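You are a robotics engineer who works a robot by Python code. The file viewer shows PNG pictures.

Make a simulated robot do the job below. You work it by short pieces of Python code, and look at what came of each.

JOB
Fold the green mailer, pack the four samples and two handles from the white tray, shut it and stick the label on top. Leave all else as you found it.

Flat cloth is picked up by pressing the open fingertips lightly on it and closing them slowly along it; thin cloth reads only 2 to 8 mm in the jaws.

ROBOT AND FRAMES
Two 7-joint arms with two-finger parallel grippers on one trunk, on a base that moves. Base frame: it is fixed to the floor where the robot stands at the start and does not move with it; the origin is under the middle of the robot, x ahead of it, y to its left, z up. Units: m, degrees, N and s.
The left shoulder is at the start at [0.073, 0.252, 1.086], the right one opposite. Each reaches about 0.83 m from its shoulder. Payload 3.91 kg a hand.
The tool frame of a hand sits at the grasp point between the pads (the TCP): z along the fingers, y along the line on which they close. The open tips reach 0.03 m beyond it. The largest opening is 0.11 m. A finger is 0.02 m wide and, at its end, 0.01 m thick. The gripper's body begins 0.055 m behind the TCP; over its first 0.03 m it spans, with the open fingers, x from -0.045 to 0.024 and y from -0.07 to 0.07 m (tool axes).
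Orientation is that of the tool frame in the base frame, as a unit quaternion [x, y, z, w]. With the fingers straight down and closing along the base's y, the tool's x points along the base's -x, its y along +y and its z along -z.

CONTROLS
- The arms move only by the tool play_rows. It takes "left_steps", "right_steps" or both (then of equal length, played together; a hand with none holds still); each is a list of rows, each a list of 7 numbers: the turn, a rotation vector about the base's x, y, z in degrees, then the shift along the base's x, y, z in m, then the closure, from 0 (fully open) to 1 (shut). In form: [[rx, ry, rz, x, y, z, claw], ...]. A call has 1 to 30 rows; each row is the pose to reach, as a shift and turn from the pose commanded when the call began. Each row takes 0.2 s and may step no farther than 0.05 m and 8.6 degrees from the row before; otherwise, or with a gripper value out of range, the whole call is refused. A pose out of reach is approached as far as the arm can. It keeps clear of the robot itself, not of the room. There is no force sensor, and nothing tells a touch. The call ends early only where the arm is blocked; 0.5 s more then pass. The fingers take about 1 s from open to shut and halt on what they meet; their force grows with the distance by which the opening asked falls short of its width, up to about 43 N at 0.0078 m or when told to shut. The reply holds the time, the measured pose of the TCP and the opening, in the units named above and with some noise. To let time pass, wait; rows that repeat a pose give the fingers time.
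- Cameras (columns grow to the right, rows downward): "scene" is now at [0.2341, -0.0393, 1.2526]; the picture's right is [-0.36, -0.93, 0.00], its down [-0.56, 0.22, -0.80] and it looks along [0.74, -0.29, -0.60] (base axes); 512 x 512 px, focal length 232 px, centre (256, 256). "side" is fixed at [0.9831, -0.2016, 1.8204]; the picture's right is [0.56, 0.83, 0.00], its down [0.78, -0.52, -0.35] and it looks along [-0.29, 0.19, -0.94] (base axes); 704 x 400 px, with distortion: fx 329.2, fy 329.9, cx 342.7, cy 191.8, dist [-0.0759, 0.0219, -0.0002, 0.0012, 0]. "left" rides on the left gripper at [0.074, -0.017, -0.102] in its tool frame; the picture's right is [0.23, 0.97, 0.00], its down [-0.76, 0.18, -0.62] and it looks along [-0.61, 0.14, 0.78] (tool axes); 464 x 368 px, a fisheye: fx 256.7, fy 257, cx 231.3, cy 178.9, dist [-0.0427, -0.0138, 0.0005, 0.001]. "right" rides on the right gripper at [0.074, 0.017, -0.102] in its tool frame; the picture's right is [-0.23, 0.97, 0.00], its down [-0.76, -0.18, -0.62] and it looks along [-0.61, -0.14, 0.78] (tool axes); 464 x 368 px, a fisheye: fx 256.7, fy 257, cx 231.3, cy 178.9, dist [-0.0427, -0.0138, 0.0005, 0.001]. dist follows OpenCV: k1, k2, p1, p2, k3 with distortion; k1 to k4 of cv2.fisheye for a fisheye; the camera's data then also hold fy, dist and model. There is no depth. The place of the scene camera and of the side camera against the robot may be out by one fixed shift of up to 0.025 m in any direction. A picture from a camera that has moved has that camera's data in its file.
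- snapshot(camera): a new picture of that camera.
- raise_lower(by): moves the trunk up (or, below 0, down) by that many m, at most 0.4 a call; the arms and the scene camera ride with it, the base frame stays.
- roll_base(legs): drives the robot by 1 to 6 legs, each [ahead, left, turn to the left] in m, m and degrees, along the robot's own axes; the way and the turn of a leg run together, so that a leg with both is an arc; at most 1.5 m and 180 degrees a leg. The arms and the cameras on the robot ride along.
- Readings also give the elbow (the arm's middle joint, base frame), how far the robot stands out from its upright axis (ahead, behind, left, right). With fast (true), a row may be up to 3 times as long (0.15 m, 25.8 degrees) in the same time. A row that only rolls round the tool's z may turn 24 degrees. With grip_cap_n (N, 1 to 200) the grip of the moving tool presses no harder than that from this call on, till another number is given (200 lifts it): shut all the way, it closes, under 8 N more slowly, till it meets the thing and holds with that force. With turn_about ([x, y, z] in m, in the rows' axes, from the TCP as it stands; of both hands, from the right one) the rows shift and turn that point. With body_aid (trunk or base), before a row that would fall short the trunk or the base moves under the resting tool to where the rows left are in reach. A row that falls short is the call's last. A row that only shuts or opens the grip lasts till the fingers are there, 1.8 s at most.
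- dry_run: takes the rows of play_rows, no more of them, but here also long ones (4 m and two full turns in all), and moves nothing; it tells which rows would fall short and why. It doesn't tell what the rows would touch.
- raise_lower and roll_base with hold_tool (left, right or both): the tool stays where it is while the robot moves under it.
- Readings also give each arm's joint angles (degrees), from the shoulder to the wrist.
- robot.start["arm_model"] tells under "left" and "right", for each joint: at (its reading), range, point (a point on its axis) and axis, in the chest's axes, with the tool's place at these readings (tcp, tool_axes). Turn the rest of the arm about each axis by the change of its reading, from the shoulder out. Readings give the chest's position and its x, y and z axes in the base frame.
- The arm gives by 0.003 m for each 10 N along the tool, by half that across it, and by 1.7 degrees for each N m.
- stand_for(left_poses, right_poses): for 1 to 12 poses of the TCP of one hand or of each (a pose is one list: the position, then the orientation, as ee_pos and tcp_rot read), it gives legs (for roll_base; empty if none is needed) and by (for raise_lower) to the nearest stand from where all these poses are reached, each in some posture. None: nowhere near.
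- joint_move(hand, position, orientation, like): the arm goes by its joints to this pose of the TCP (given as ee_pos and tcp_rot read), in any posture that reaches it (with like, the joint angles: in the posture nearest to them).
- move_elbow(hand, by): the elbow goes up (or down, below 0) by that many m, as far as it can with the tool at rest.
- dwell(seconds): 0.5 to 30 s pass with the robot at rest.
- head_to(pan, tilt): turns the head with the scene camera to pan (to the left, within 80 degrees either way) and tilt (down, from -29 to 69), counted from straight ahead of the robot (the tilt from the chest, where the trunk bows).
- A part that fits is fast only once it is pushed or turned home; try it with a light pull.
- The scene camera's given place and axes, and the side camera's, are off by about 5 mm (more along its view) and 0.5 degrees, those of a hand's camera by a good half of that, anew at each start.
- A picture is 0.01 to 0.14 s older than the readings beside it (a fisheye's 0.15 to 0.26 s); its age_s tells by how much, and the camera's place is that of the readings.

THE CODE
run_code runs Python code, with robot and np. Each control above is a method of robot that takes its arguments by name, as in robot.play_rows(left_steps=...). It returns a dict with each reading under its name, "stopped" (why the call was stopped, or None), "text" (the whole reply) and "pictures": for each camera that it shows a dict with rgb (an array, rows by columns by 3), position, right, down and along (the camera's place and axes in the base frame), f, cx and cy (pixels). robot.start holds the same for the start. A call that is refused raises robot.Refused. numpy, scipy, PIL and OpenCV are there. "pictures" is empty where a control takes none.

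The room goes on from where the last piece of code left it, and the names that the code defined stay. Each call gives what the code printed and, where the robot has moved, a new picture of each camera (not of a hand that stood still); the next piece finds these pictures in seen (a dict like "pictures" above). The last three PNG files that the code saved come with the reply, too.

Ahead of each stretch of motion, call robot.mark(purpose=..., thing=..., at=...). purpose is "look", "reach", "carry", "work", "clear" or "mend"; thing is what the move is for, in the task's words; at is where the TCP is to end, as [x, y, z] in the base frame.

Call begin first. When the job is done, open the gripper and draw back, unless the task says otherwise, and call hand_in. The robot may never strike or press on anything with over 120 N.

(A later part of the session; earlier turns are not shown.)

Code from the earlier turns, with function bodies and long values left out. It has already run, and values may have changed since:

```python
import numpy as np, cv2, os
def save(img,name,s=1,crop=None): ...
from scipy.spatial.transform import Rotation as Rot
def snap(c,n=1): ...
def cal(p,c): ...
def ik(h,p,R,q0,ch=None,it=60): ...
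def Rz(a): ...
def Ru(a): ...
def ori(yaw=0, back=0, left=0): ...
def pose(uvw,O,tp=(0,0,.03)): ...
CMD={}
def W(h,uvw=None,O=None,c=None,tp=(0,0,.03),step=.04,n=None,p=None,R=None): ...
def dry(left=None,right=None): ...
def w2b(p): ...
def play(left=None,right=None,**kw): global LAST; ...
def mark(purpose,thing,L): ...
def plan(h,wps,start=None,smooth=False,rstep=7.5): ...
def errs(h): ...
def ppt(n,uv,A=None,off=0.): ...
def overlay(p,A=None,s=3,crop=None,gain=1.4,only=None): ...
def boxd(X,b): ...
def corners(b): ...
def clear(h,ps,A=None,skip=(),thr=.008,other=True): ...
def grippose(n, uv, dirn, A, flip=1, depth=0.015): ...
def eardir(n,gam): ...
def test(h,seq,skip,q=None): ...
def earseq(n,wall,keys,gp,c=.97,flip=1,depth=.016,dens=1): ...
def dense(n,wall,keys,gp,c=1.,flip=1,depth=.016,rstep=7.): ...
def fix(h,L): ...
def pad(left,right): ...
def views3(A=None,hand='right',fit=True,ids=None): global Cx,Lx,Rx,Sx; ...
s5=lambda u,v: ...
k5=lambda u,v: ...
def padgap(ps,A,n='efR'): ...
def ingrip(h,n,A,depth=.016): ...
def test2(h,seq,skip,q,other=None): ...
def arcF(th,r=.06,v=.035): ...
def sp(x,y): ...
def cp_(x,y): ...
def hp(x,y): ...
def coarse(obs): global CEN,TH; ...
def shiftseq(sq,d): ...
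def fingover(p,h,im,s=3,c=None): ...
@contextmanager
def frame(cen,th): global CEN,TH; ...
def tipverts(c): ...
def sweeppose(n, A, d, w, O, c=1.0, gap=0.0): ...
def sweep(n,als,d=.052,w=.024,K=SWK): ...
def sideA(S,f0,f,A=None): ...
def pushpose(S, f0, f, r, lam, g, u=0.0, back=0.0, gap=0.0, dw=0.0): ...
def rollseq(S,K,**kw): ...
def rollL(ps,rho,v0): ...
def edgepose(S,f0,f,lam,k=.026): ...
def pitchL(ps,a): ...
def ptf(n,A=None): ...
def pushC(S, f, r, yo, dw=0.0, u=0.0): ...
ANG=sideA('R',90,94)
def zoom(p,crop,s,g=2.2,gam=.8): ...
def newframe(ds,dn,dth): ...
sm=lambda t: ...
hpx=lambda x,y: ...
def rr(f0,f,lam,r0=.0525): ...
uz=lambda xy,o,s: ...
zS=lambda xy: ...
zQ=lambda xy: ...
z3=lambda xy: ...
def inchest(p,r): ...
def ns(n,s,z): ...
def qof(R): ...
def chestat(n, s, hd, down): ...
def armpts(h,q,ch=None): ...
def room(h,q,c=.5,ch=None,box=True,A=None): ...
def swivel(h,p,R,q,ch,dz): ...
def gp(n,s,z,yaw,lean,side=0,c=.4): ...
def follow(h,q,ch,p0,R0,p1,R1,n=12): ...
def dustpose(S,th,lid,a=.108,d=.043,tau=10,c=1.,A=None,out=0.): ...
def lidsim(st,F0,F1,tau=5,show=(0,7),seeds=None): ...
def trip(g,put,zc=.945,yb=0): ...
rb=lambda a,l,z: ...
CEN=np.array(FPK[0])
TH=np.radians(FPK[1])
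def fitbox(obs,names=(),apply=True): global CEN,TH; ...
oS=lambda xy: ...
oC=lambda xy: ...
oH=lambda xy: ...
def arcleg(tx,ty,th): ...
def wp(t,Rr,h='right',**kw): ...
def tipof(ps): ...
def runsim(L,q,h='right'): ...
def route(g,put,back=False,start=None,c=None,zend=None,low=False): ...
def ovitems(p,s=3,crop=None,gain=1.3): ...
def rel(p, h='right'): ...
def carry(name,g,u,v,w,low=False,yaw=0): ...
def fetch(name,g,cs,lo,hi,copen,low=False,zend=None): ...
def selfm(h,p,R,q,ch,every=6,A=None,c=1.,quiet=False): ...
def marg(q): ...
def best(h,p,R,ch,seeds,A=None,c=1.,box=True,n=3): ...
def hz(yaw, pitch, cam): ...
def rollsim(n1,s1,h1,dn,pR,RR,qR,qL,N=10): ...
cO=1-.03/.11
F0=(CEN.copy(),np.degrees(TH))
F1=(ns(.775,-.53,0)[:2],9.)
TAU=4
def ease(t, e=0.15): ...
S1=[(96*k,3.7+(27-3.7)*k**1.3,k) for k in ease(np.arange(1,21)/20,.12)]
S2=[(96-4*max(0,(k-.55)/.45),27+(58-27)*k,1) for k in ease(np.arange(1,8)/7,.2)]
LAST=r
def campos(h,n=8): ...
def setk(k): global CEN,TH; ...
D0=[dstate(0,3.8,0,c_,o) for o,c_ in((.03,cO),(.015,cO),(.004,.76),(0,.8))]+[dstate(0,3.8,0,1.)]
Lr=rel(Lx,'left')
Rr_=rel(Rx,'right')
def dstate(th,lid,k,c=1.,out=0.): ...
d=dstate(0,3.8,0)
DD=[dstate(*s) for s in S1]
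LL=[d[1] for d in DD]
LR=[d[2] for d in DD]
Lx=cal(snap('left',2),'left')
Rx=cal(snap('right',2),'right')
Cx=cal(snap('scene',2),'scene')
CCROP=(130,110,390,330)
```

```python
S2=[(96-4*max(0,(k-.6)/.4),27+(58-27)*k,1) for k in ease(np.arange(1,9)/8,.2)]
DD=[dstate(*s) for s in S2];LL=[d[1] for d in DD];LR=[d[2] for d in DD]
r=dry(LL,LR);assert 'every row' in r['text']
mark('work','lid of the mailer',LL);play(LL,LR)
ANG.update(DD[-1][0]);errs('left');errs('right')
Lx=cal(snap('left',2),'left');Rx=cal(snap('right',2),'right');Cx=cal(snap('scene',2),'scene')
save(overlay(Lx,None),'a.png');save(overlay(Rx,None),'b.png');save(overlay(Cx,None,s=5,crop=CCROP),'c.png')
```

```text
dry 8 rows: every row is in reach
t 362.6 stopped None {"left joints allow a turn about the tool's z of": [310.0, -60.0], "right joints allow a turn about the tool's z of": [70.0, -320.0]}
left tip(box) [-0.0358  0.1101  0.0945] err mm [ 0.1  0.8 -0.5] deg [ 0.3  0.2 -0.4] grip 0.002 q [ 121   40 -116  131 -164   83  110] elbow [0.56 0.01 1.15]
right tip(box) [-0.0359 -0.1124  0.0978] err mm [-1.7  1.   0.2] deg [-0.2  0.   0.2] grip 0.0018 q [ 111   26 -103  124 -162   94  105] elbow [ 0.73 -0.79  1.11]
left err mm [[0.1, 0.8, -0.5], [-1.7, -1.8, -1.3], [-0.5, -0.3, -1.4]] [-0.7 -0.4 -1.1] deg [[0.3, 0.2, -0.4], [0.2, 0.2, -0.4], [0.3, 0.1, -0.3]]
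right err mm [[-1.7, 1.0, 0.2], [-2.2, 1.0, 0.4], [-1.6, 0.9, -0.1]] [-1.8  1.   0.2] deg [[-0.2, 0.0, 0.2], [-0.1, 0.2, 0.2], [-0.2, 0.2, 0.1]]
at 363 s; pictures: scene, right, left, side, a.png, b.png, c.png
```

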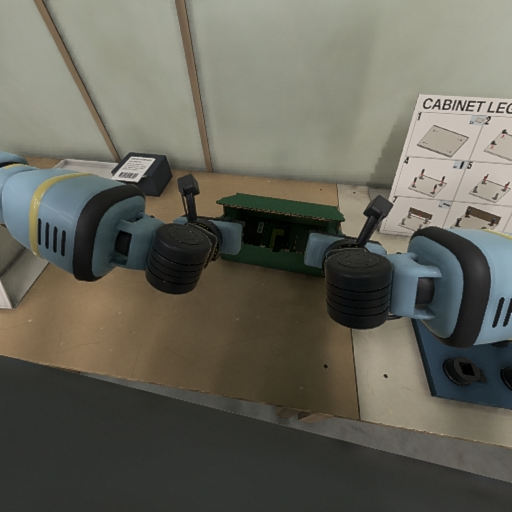

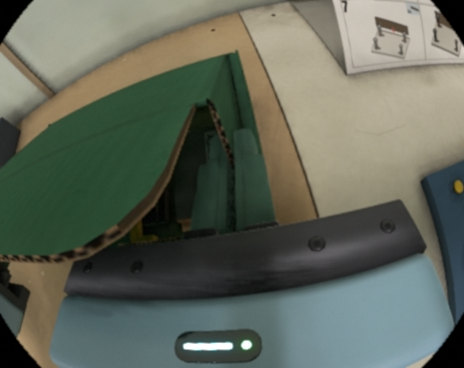

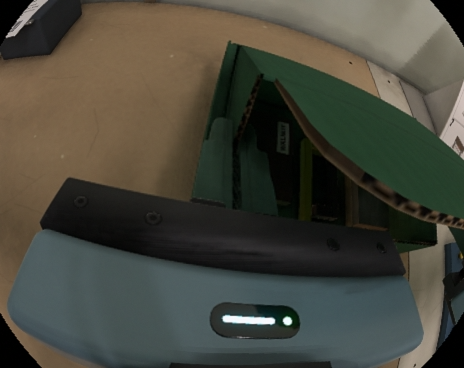

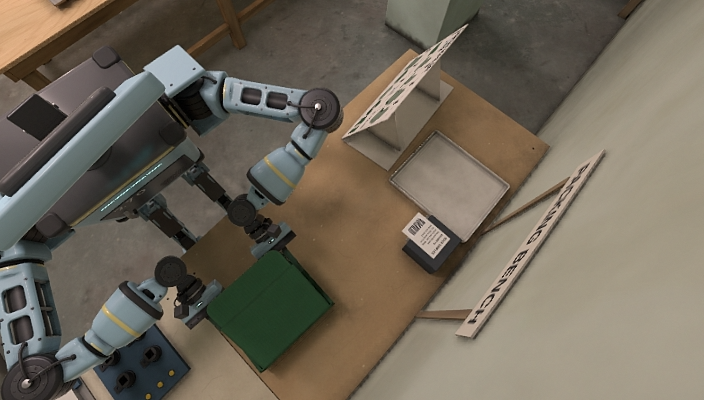

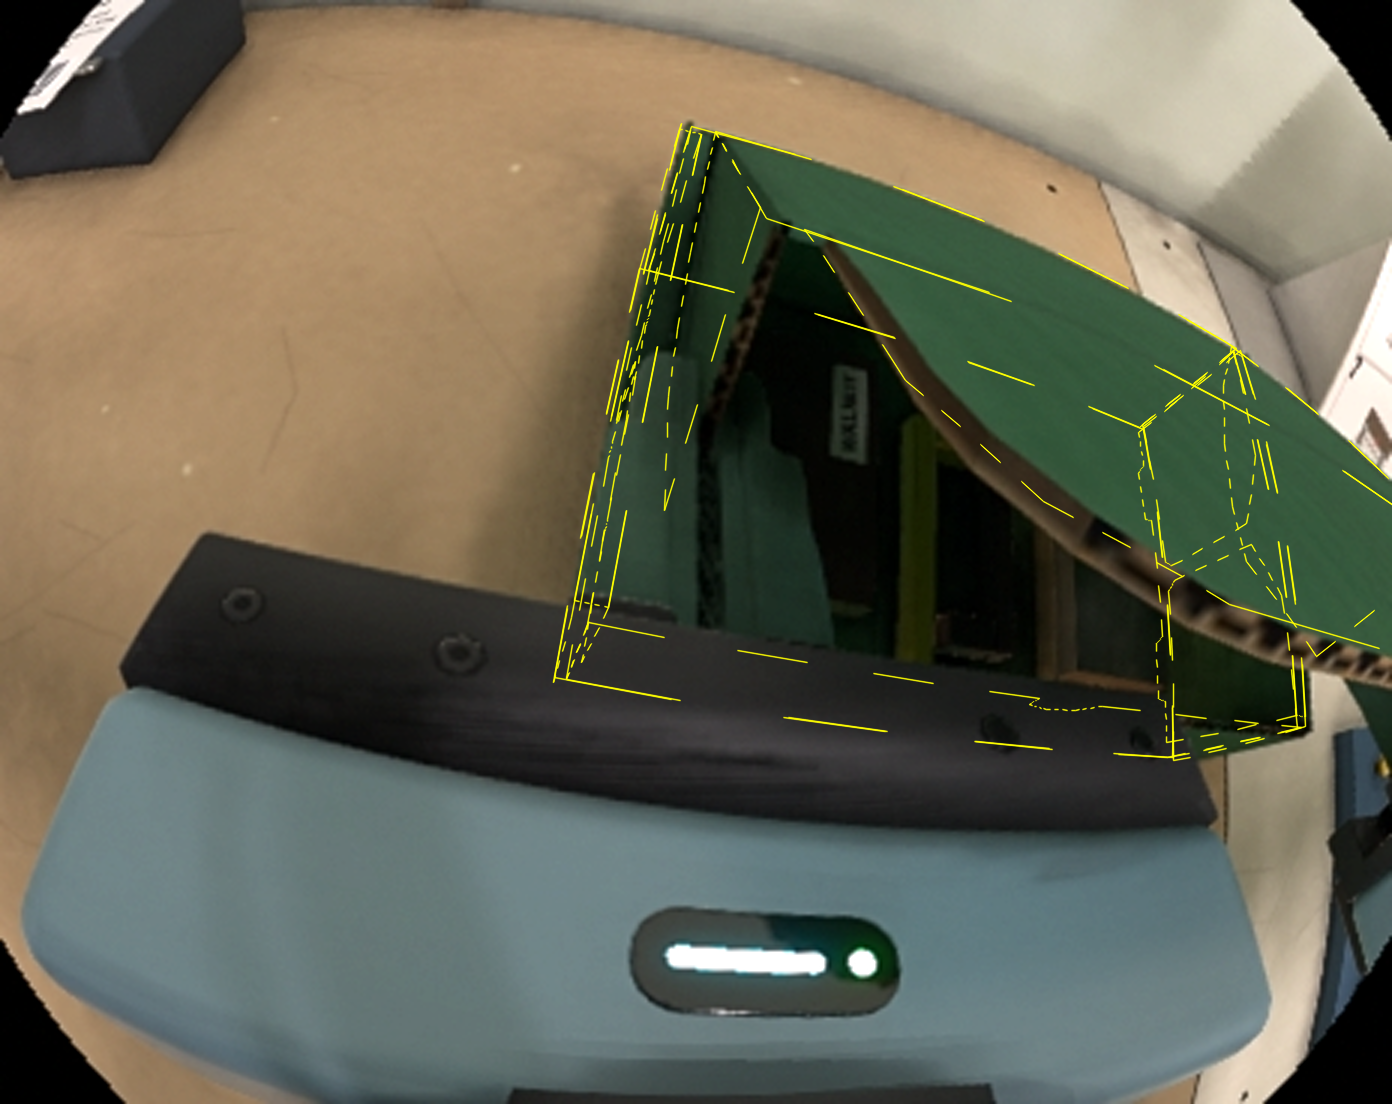

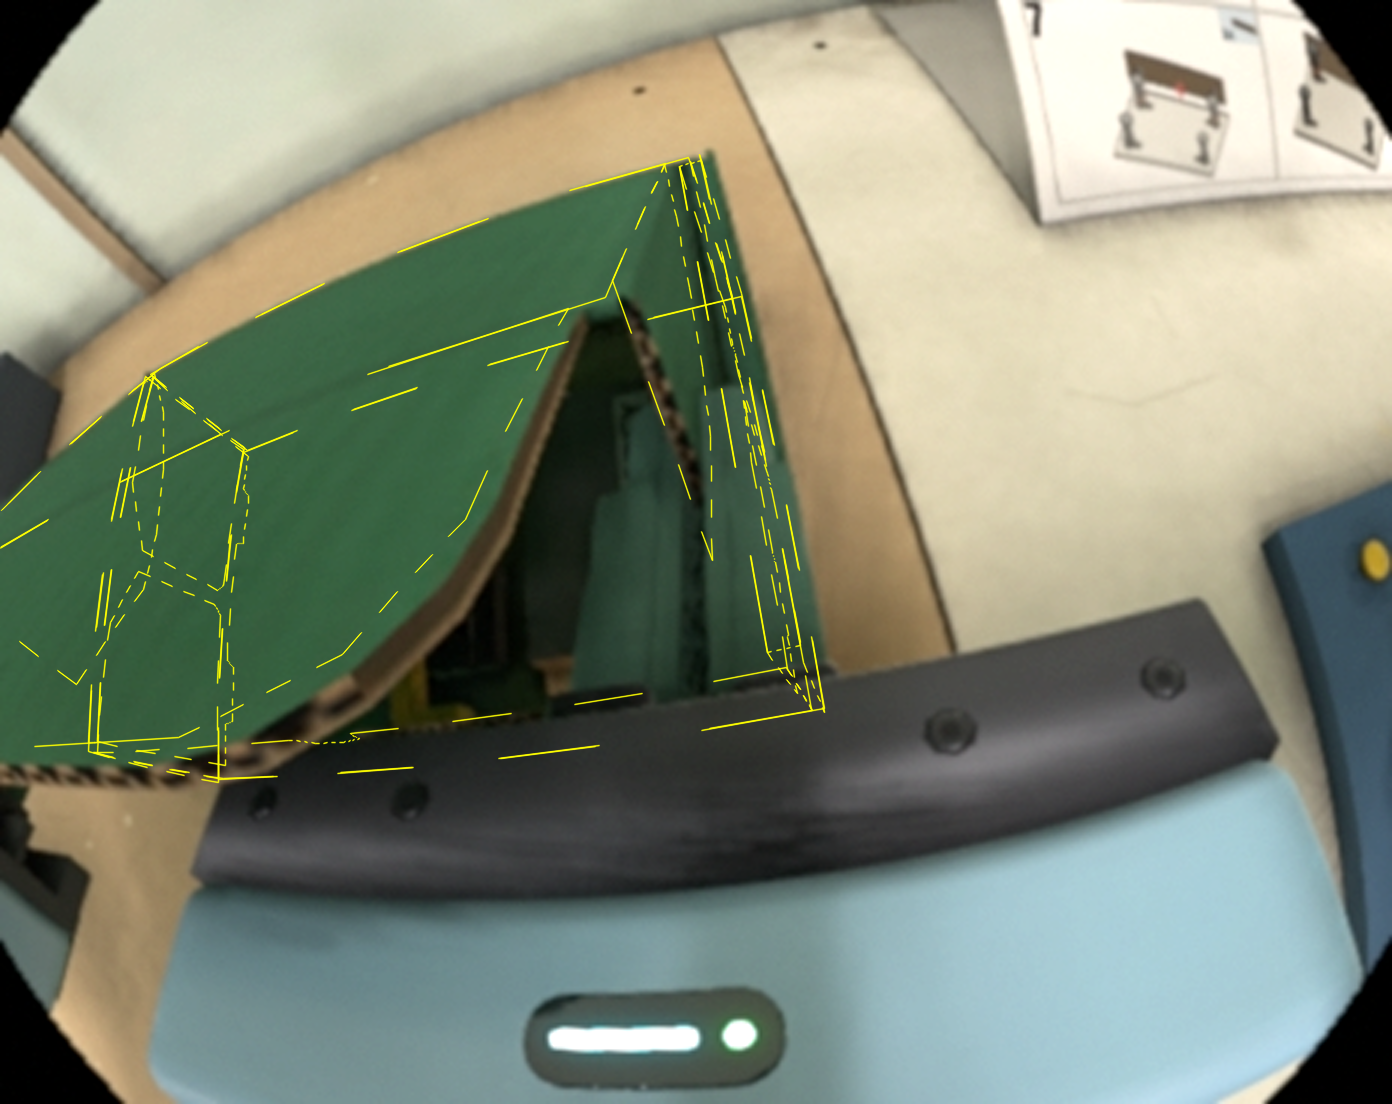

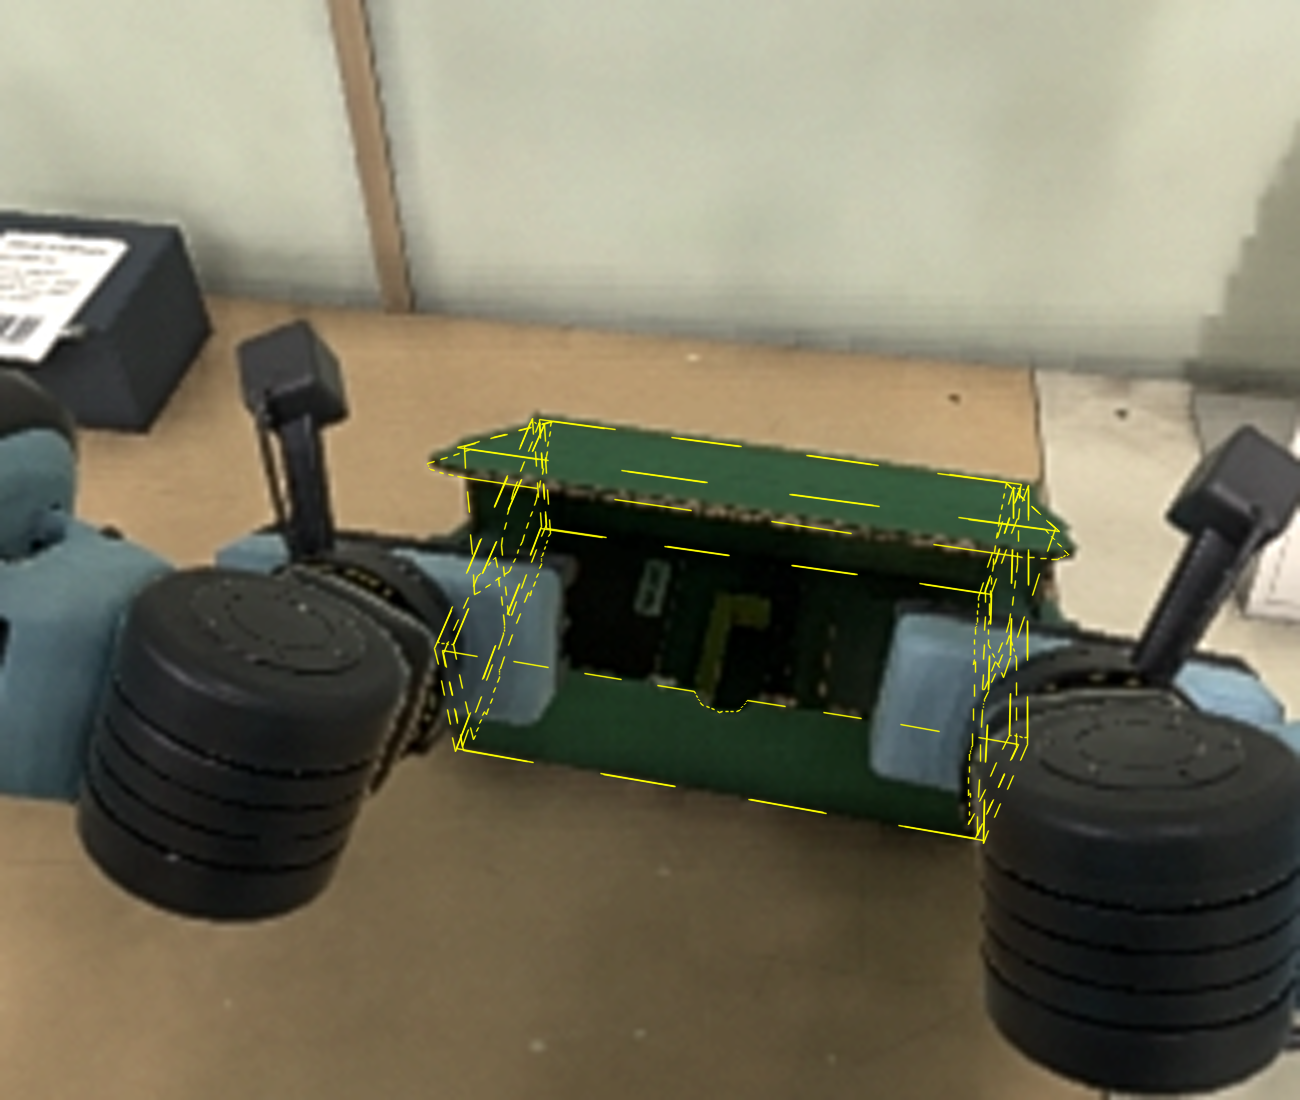

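```python
Rb=Rz(np.degrees(TH))
HH=ppt('lid',(.1505,0))[0][[0,2]];print(HH)
def Obeta(beta):
    b=np.radians(beta);z=-np.array([np.cos(b),0,np.sin(b)]);x=np.array([np.sin(b),0,-np.cos(b)]);return np.c_[x,np.cross(z,x),z]
RHO=.0025;LLEN=.1535
def tuckpose(phi,al,beta,r0=.056,v=0.,off=0.,c=1.):
    f=np.radians(phi);g=np.radians(phi-al);C=HH+LLEN*np.array([-np.cos(f),np.sin(f)])
    e2=np.array([-np.cos(g),np.sin(g)]);n2=np.array([np.sin(g),np.cos(g)]);b=np.radians(beta);gam=b-(np.pi/2-g)
    bb=np.array([np.cos(b),np.sin(b)]);t=np.array([-np.sin(b),np.cos(b)]);hw=.01-RHO
    if gam>=0: cen=C+(r0+RHO*gam)*e2+(RHO+.00125+off)*n2;tip=cen-RHO*bb-hw*t
    else: cen=C+(r0-2*hw+RHO*gam)*e2+(RHO+.00125+off)*n2;tip=cen-RHO*bb+hw*t
    A=dict(ANG,lid=180-ANG['back']-phi,tuck=al,dustL=90,dustR=90)
    return A,[*pose((tip[0],v,tip[1]),Obeta(beta)),c]
def lidpt(a,d,v,phi=33):
    f=np.radians(phi);X=HH+a*np.array([-np.cos(f),np.sin(f)])-d*np.array([np.sin(f),np.cos(f)]);return (X[0],v,X[1])
c16=1-.016/.11
p,R,_=CMD['right'];L0=[[p.copy(),R.copy(),c16]]
_,ct=tuckpose(33,4,92,v=-.005);_,ca=tuckpose(33,0,93,v=-.015,off=.022);_,cb=tuckpose(33,0,92,v=-.005,off=.005)
wps=[W('right',p=p-.018*R[:,2],R=R,c=c16,n=1),W('right',p=p-.042*R[:,2]+Rb@[0,-.002,0],R=R,c=c16,n=1),
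     W('right',lidpt(.175,.034,-.15),Obeta(135),c=.95,n=3),W('right',lidpt(.205,-.03,-.135),Obeta(112),c=1.,n=3),W('right',lidpt(.21,-.04,-.07),Obeta(99),c=1.,n=2),
     W('right',p=ca[0],R=ca[1],n=2),W('right',p=cb[0],R=cb[1],n=2),W('right',p=ct[0],R=ct[1],n=1)]
LR=L0+plan('right',wps,start=L0[0],smooth=1)
q=np.array(LAST['right_joint angles']);Aq=dict(ANG,dustR=89.5)
for x in LR:
    q,e=ik('right',x[0],x[1],q);print(w2b(tipof(x)).round(3),q.round(0),'%.3f'%e,{k:v for k,v in room('right',q,x[2]).items() if v<.05},clear('right',x,Aq,thr=.01))
TK=[(33-3*min(1,al/45),al,92+(138-92)*(al-4)/103) for al in np.linspace(4,107,14)]+[(f,107,138) for f in(28,26,24,22.5)]
for f,al,b in TK:
    A,x=tuckpose(f,al,b,v=-.005);q,e=ik('right',x[0],x[1],q);print(np.round([f,al,b,b-(90-f+al)],0),w2b(tipof(x)).round(3),q.round(0),'%.3f'%e,clear('right',x,A,skip=('tuck',),thr=.008,other=None),ppt('tuck',(.371,0),A)[0].round(4))
print(ppt('front',(-.1505,.05)))
```

```text
[0.0793 0.074 ]
[-0.034 -0.113  0.098] [ 111.   26. -103.  124. -162.   94.  105.] 0.000 {} {'tip+1/dustR': 8, 'fing+1/dustR': 9, 'tip-1/dustR': 5, 'fing-1/dustR': 6}
[-0.051 -0.114  0.107] [ 112.   26. -102.  127. -161.   97.  106.] 0.000 {} {'tip+1/dustR': 8, 'tip-1/dustR': 4}
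[-0.066 -0.118  0.118] [ 113.   26. -101.  131. -160.  100.  107.] 0.000 {} {}
[-0.076 -0.127  0.125] [ 114.   29.  -98.  133. -152.   99.  104.] 0.000 {} {}
[-0.081 -0.138  0.133] [ 116.   31.  -94.  133. -143.   97.  101.] 0.000 {} {}
[-0.084 -0.146  0.145] [ 118.   33.  -91.  132. -134.   96.   97.] 0.000 {} {}
[-0.082 -0.145  0.164] [ 120.   33.  -86.  127. -121.   95.   92.] 0.000 {} {}
[-0.079 -0.14   0.187] [ 123.   31.  -82.  120. -109.   96.   87.] 0.000 {} {}
[-0.077 -0.128  0.206] [ 125.   28.  -79.  112. -100.   98.   82.] 0.000 {} {}
[-0.076 -0.103  0.216] [126.  22. -78. 103. -94. 101.  80.] 0.000 {} {}
[-0.076 -0.071  0.219] [126.  16. -78.  93. -89. 102.  78.] 0.000 {} {}
[-0.076 -0.043  0.215] [126.  10. -78.  87. -88. 103.  77.] 0.000 {} {}
[-0.077 -0.021  0.208] [125.   6. -78.  81. -87. 103.  76.] 0.000 {} {}
[-0.081 -0.01   0.201] [124.   5. -79.  80. -87. 102.  77.] 0.000 {} {}
[-0.085 -0.006  0.194] [124.   4. -79.  81. -87. 102.  78.] 0.000 {} {'tip+1/tuck': 4, 'tip-1/tuck': 4}
[-0.09  -0.005  0.186] [123.   5. -79.  83. -87. 101.  79.] 0.000 {} {'tip+1/tuck': -2, 'tip-1/tuck': -2}
[33.  4. 92. 31.] [-0.091 -0.005  0.186] [123.   5. -79.  83. -87. 101.  79.] 0.000 {} [-0.1086  0.      0.1892]
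[32. 12. 96. 26.] [-0.095 -0.005  0.177] [123.   6. -80.  87. -90. 100.  82.] 0.000 {} [-0.1135  0.      0.179 ]
[32. 20. 99. 21.] [-0.099 -0.005  0.169] [122.   7. -82.  92. -93.  98.  85.] 0.000 {} [-0.1169  0.      0.1683]
[ 31.  28. 103.  16.] [-0.101 -0.005  0.16 ] [122.   7. -83.  95. -96.  97.  88.] 0.000 {} [-0.119   0.      0.1573]
[ 31.  36. 106.  11.] [-0.102 -0.005  0.151] [ 122.    8.  -85.   99. -100.   95.   90.] 0.000 {} [-0.1196  0.      0.1463]
[ 30.  44. 110.   6.] [-0.101 -0.005  0.142] [ 122.    8.  -87.  102. -104.   94.   93.] 0.000 {} [-0.1187  0.      0.1353]
[ 30.  52. 113.   2.] [-0.099 -0.005  0.134] [ 122.    8.  -88.  104. -108.   93.   95.] 0.000 {} [-0.116   0.      0.1261]
[ 30.  59. 117.  -3.] [-0.097 -0.005  0.128] [ 122.    8.  -90.  106. -112.   93.   98.] 0.000 {} [-0.112   0.      0.1178]
[ 30.  67. 120.  -7.] [-0.093 -0.005  0.123] [ 122.    8.  -92.  108. -116.   92.  100.] 0.000 {} [-0.1069  0.      0.1101]
[ 30.  75. 124. -11.] [-0.09  -0.005  0.118] [ 122.    8.  -94.  109. -120.   92.  102.] 0.000 {} [-0.1008  0.      0.1031]
[ 30.  83. 127. -16.] [-0.085 -0.005  0.114] [ 121.    7.  -96.  110. -124.   92.  104.] 0.000 {} [-0.0938  0.      0.0971]
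[ 30.  91. 131. -20.] [-0.08  -0.005  0.111] [ 121.    7.  -98.  111. -128.   92.  106.] 0.000 {} [-0.086   0.      0.0921]
[ 30.  99. 134. -25.] [-0.075 -0.005  0.108] [ 121.    7. -100.  111. -132.   93.  108.] 0.000 {} [-0.0776  0.      0.0882]
[ 30. 107. 138. -29.] [-0.069 -0.005  0.106] [ 121.    6. -102.  112. -136.   93.  110.] 0.000 {} [-0.0687  0.      0.0855]
[ 28 107 138 -31] [-0.071 -0.005  0.101] [ 121.    6. -102.  112. -136.   93.  110.] 0.000 {} [-0.0691  0.      0.0803]
[ 26 107 138 -33] [-0.072 -0.005  0.096] [ 120.    6. -103.  112. -137.   93.  110.] 0.000 {} [-0.0692  0.      0.0751]
[ 24 107 138 -35] [-0.073 -0.005  0.09 ] [ 120.    6. -103.  112. -137.   93.  111.] 0.000 {'tip+1/front': 8} [-0.0691  0.      0.0699]
[ 22. 107. 138. -36.] [-0.073 -0.005  0.087] [ 119.    6. -104.  112. -138.   93.  111.] 0.000 {'tip+1/front': 4, 'tip-1/front': 6} [-0.069  0.     0.066]
[[-0.0799  0.05    0.074 ]]
at 363 s; pictures: none, as the robot has not moved
```

```python
r=dry(right=LR);assert 'every row' in r['text']
mark('reach','tuck flap of the mailer',LR);play(right=LR);errs('right');errs('left')
ANG.update(dustR=89.5,tuck=4)
Lx=cal(snap('left',2),'left');Rx=cal(snap('right',2),'right');Sx=cal(snap('side',3),'side')
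SCROP=(180,220,370,400)
save(overlay(Lx,None),'a.png');save(overlay(Rx,None),'b.png');save(overlay(Sx,None,s=6,crop=SCROP),'c.png')
```

```text
dry 16 rows: every row is in reach
t 366.6 stopped None {"right joints allow a turn about the tool's z of": [90.0, -250.0]}
left tip(box) [-0.0352  0.1101  0.0942] err mm [ 0.5  0.6 -0.9] deg [ 0.3 -0.2 -0.1] grip 0.0019 q [ 122   40 -115  132 -164   84  109] elbow [0.57 0.01 1.14]
right tip(box) [-0.0915 -0.0037  0.1867] err mm [-1.3  1.3  0.3] deg [-0.2  0.1  0.1] grip 0.0002 q [129   5 -86  83 -81  97  78] elbow [ 0.73 -0.67  1.2 ]
right err mm [[-1.3, 1.3, 0.3], [-1.2, 0.8, -0.1], [-0.2, 0.1, 0.5]] [-0.9  0.7  0.2] deg [[-0.2, 0.1, 0.1], [-0.1, 0.2, 0.2], [-0.2, 0.0, 0.1]]
left err mm [[0.5, 0.6, -0.9], [-1.6, 1.2, -0.9], [0.3, 0.3, -1.2]] [-0.3  0.7 -1. ] deg [[0.3, -0.2, -0.1], [0.3, 0.1, -0.0], [0.3, 0.1, 0.1]]
at 367 s; pictures: scene, right, side, a.png, b.png, c.png
```

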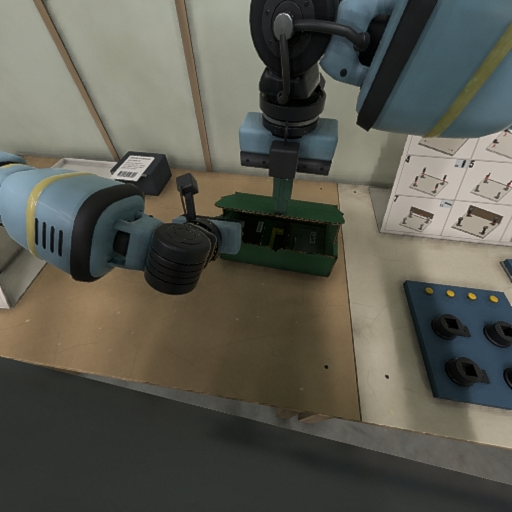

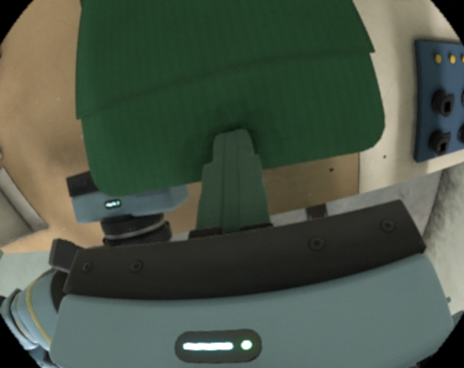

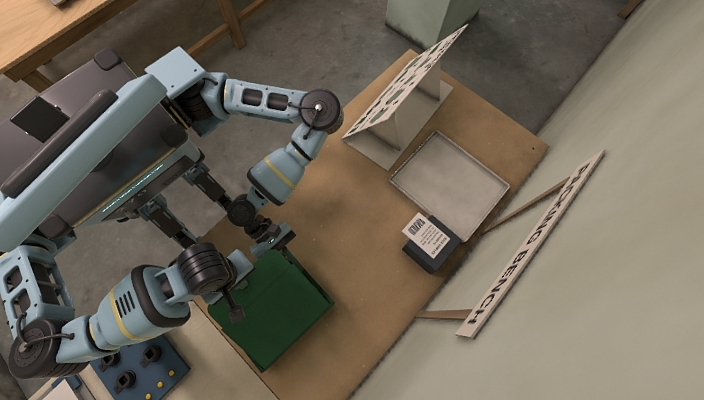

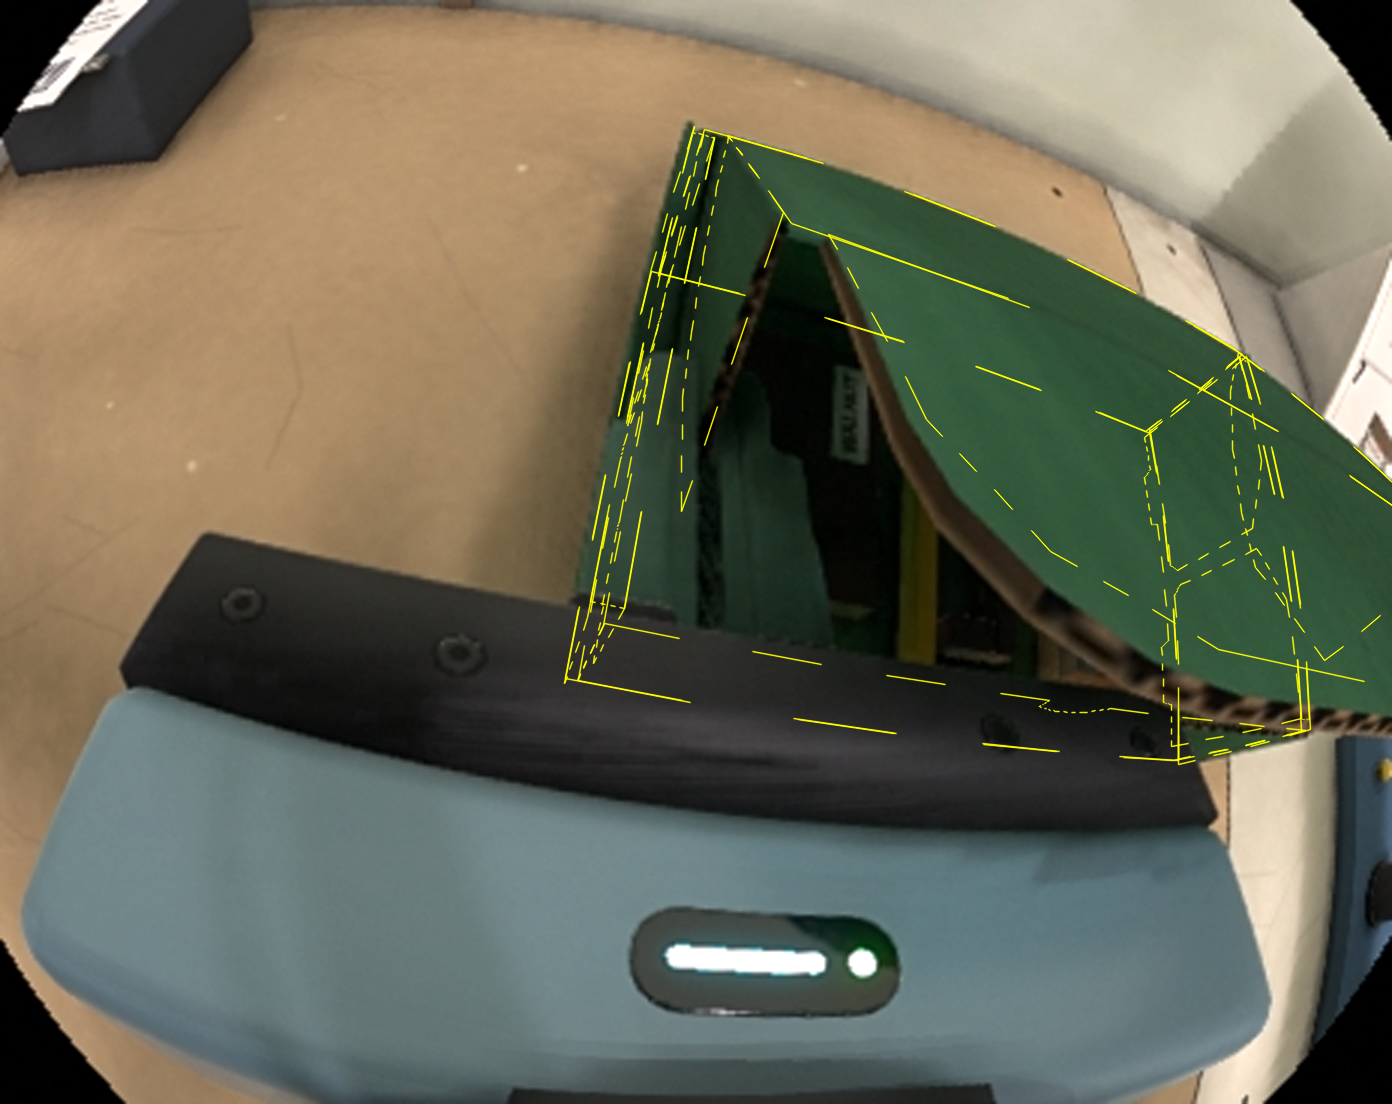

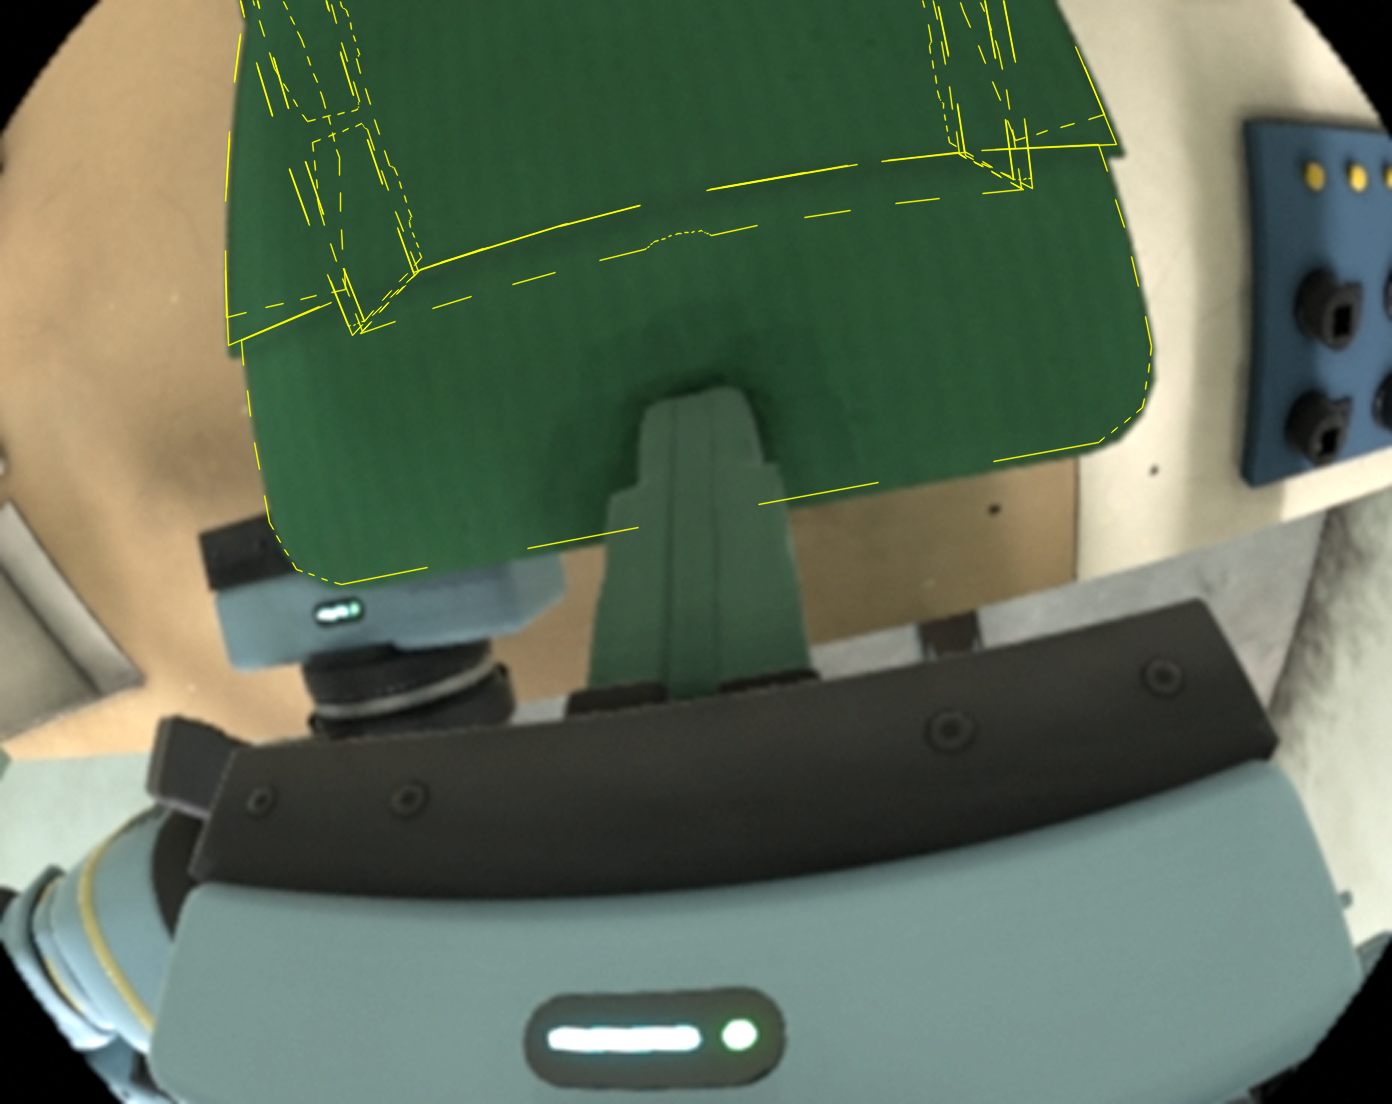

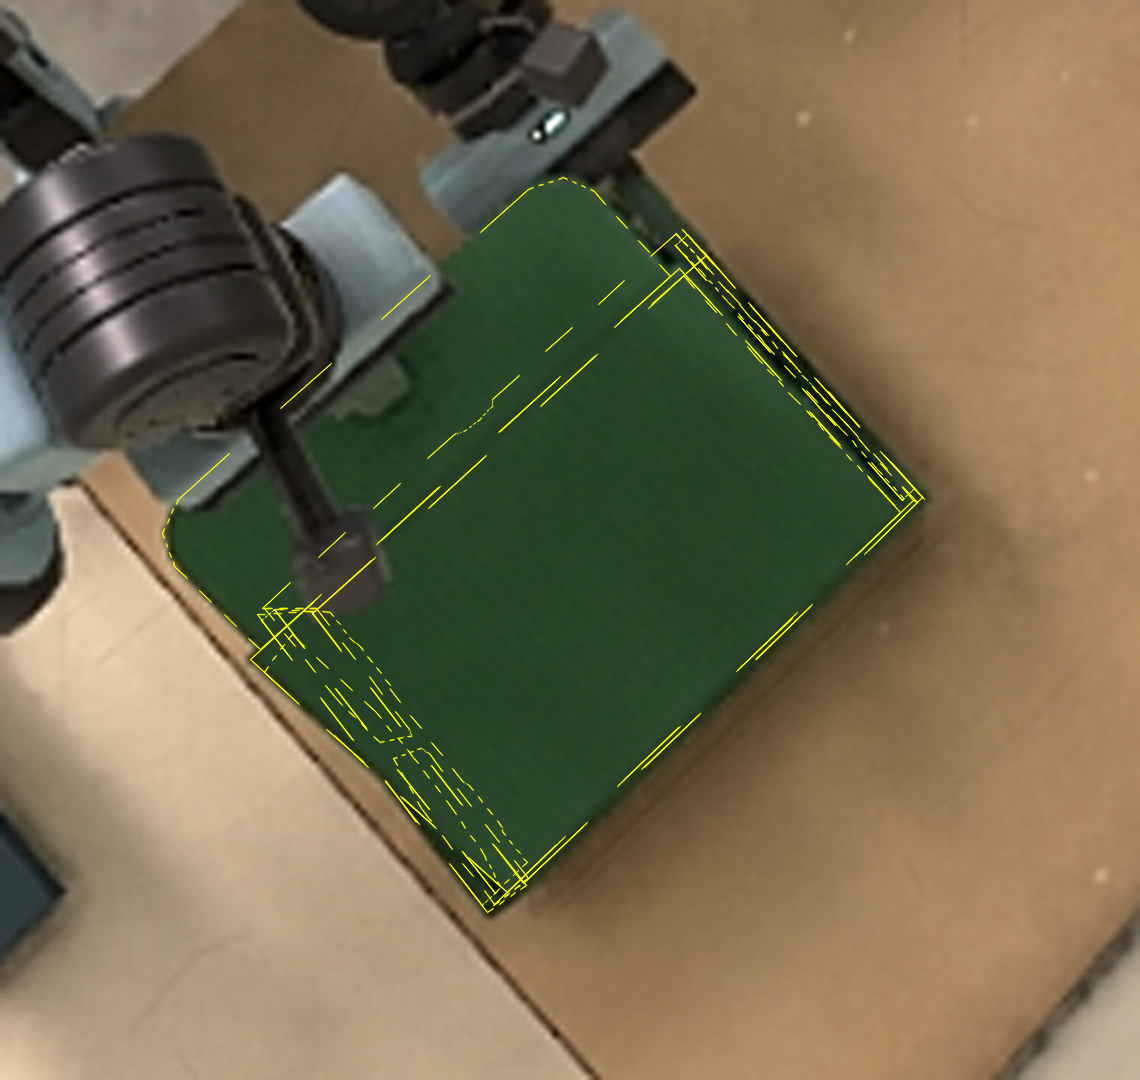

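```python
ANG['tuck']=5
p,R,_=CMD['left'];L0=[[p.copy(),R.copy(),c16]]
OH=ori(90,left=15);cH=.03
hold0=np.array([.0,.1268,.0762])
wps=[W('left',p=p-.018*R[:,2],R=R,c=c16,n=1),W('left',p=p-.042*R[:,2]+Rb@[0,.003,0],R=R,c=c16,n=1),
     W('left',(-.082,.16,.122),Ru(-6)@Rz(-8)@Obeta(135),c=.8,n=3),
     W('left',(-.05,.19,.125),ori(135,back=18,left=17),c=.4,n=6),
     W('left',(-.004,.15,.108),ori(93,back=2,left=15),c=cH,n=6),W('left',hold0+[0,.004,.014],OH,c=cH,n=2)]
LL=L0+plan('left',wps,start=L0[0],smooth=1)
q=np.array(LAST['left_joint angles']);Aq=dict(ANG,dustL=89.5)
pv=None
for x in LL:
    q,e=ik('left',x[0],x[1],q);print(w2b(tipof(x)).round(3),q.round(0),'%.3f'%e,'%.1f'%(0 if pv is None else np.degrees(Rot.from_matrix(x[1]@pv[1].T).magnitude())),{k:v for k,v in room('left',q,x[2]).items() if v<.08},clear('left',x,Aq,thr=.012));pv=x
ph=[*pose(hold0,OH),cH]
for f,al,b in TK[::3]+TK[-1:]:
    A,x=tuckpose(f,al,b,v=-.005);print(f,al,clear('left',ph,A,thr=.012,other=x))
```

```text
[-0.036  0.109  0.095] [ 122.   40. -115.  132. -163.   84.  109.] 0.000 0.0 {'lid': 0.072} {'tip-1/outL': 11, 'tip-1/spL': 10, 'tip-1/inL': 11, 'tip+1/dustL': 9, 'fing+1/dustL': 10, 'tip-1/dustL': 4, 'fing-1/dustL': 7}
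[-0.053  0.11   0.105] [ 123.   41. -114.  136. -163.   86.  110.] 0.000 0.0 {} {'tip+1/dustL': 8, 'tip-1/dustL': 4}
[-0.068  0.116  0.114] [ 124.   42. -114.  139. -162.   88.  110.] 0.000 0.0 {} {'tip+1/dustL': 11}
[-0.075  0.128  0.117] [ 127.   48. -113.  141. -155.   80.  105.] 0.000 6.2 {} {}
[-0.079  0.144  0.12 ] [ 131.   55. -113.  141. -147.   70.   98.] 0.000 6.2 {} {}
[-0.08   0.157  0.121] [ 134.   60. -114.  139. -138.   62.   88.] 0.000 6.2 {} {}
[-0.076  0.164  0.122] [ 137.   62. -115.  136. -129.   57.   76.] 0.000 6.9 {} {}
[-0.071  0.169  0.123] [ 140.   62. -117.  132. -120.   53.   63.] 0.000 6.9 {} {}
[-0.066  0.174  0.123] [ 142.   61. -118.  128. -110.   51.   50.] 0.000 6.9 {} {}
[-0.06   0.179  0.124] [ 144.   60. -119.  123. -100.   51.   36.] 0.000 6.9 {} {}
[-0.055  0.184  0.124] [ 144.   59. -119.  119.  -91.   53.   23.] 0.000 6.9 {} {}
[-0.05   0.187  0.124] [ 144.   57. -118.  114.  -84.   55.   12.] 0.000 6.9 {} {}
[-0.042  0.183  0.122] [ 142.   54. -117.  110.  -80.   57.    1.] 0.000 7.5 {} {}
[-0.035  0.176  0.119] [ 141.   52. -116.  106.  -76.   58.   -9.] 0.000 7.5 {} {}
[-0.027  0.169  0.116] [ 139.   49. -115.  101.  -73.   60.  -19.] 0.000 7.5 {} {}
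[-0.019  0.163  0.114] [ 137.   46. -113.   97.  -70.   63.  -28.] 0.000 7.5 {} {}
[-0.012  0.156  0.111] [ 136.   43. -112.   92.  -68.   66.  -37.] 0.000 7.5 {} {}
[-0.006  0.149  0.106] [ 134.   40. -111.   88.  -67.   69.  -45.] 0.000 7.5 {} {}
[-0.002  0.14   0.099] [ 133.   38. -111.   86.  -66.   69.  -47.] 0.000 1.8 {} {}
[0.    0.131 0.09 ] [ 131.   36. -111.   84.  -66.   69.  -49.] 0.000 1.8 {} {'tip-1/lid': 8, 'tip+1/dustL': 8, 'tip-1/dustL': 8}
32.733333333333334 4.0 {'tip-1/lid': 5, 'tip+1/efL': 5, 'tip-1/ebL': 6, 'tip+1/outL': 2, 'tip-1/outL': 2, 'tip+1/spL': 2, 'tip-1/spL': 2, 'tip+1/inL': 4, 'tip-1/inL': 4, 'tip+1/dustL': 5, 'fing+1/dustL': 12, 'tip-1/dustL': 4}
31.148717948717948 27.76923076923077 {'tip-1/lid': 5, 'tip+1/efL': 5, 'tip-1/ebL': 6, 'tip+1/outL': 2, 'tip-1/outL': 2, 'tip+1/spL': 2, 'tip-1/spL': 2, 'tip+1/inL': 4, 'tip-1/inL': 4, 'tip+1/dustL': 4, 'fing+1/dustL': 12, 'tip-1/dustL': 4}
30 51.53846153846154 {'tip-1/lid': 5, 'tip+1/efL': 5, 'tip-1/ebL': 6, 'tip+1/outL': 2, 'tip-1/outL': 2, 'tip+1/spL': 2, 'tip-1/spL': 2, 'tip+1/inL': 4, 'tip-1/inL': 4, 'tip+1/dustL': 4, 'fing+1/dustL': 12, 'tip-1/dustL': 4}
30 75.3076923076923 {'tip-1/lid': 5, 'tip+1/efL': 5, 'tip-1/ebL': 6, 'tip+1/outL': 2, 'tip-1/outL': 2, 'tip+1/spL': 2, 'tip-1/spL': 2, 'tip+1/inL': 4, 'tip-1/inL': 4, 'tip+1/dustL': 4, 'fing+1/dustL': 12, 'tip-1/dustL': 4}
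30 99.07692307692308 {'tip-1/lid': 5, 'tip+1/efL': 5, 'tip-1/ebL': 6, 'tip+1/outL': 2, 'tip-1/outL': 2, 'tip+1/spL': 2, 'tip-1/spL': 2, 'tip+1/inL': 4, 'tip-1/inL': 4, 'tip+1/dustL': 4, 'fing+1/dustL': 12, 'tip-1/dustL': 4}
26 107 {'tip-1/lid': 5, 'tip+1/efL': 5, 'tip-1/ebL': 6, 'tip+1/outL': 2, 'tip-1/outL': 2, 'tip+1/spL': 2, 'tip-1/spL': 2, 'tip+1/inL': 4, 'tip-1/inL': 4, 'tip+1/dustL': 4, 'fing+1/dustL': 12, 'tip-1/dustL': 4}
22.5 107 {'tip-1/lid': 4, 'tip+1/tuck': 11, 'tip+1/efL': 5, 'tip-1/ebL': 6, 'tip+1/outL': 2, 'tip-1/outL': 2, 'tip+1/spL': 2, 'tip-1/spL': 2, 'tip+1/inL': 4, 'tip-1/inL': 4, 'tip+1/dustL': 4, 'fing+1/dustL': 12, 'tip-1/dustL': 4}
at 367 s; pictures: none, as the robot has not moved
```

```python
r=dry(left=LL);assert 'every row' in r['text']
mark('reach','left wall of the mailer, to hold it',LL);play(left=LL);errs('right');errs('left')
ANG.update(dustL=89.5)
Lx=rel(cal(snap('left',2),'left'),'left');Rx=rel(cal(snap('right',2),'right'),'right');Sx=cal(snap('side',3),'side')
save(overlay(Lx,None),'a.png');save(overlay(Rx,None),'b.png');save(overlay(Sx,None,s=6,crop=SCROP),'c.png')
```

```text
dry 20 rows: every row is in reach
t 371.4 stopped None {"left joints allow a turn about the tool's z of": [120.0, -240.0]}
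left tip(box) [0.001  0.1315 0.0869] err mm [ 1.1  0.8 -3.3] deg [-0.1  0.2  0.2] grip 0.1068 q [ 130   36 -110   83  -66   69  -49] elbow [ 0.58 -0.02  1.19]
right tip(box) [-0.0918 -0.0033  0.1866] err mm [-1.5  1.8  0.2] deg [-0.2  0.1  0.2] grip 0.0002 q [128   5 -85  82 -82  97  78] elbow [ 0.74 -0.67  1.2 ]
right err mm [[-1.5, 1.8, 0.2], [-1.3, 1.2, -0.3], [-1.6, 1.4, -0.8]] [-1.5  1.5 -0.3] deg [[-0.2, 0.1, 0.2], [-0.1, 0.3, 0.2], [-0.2, 0.1, 0.1]]
left err mm [[1.1, 0.8, -3.3], [0.8, 1.2, -1.3], [1.0, 2.1, -3.3]] [ 1.   1.4 -2.6] deg [[-0.1, 0.2, 0.2], [-0.1, 0.1, 0.1], [-0.1, 0.1, 0.2]]
at 371 s; pictures: scene, left, side, a.png, b.png, c.png
```

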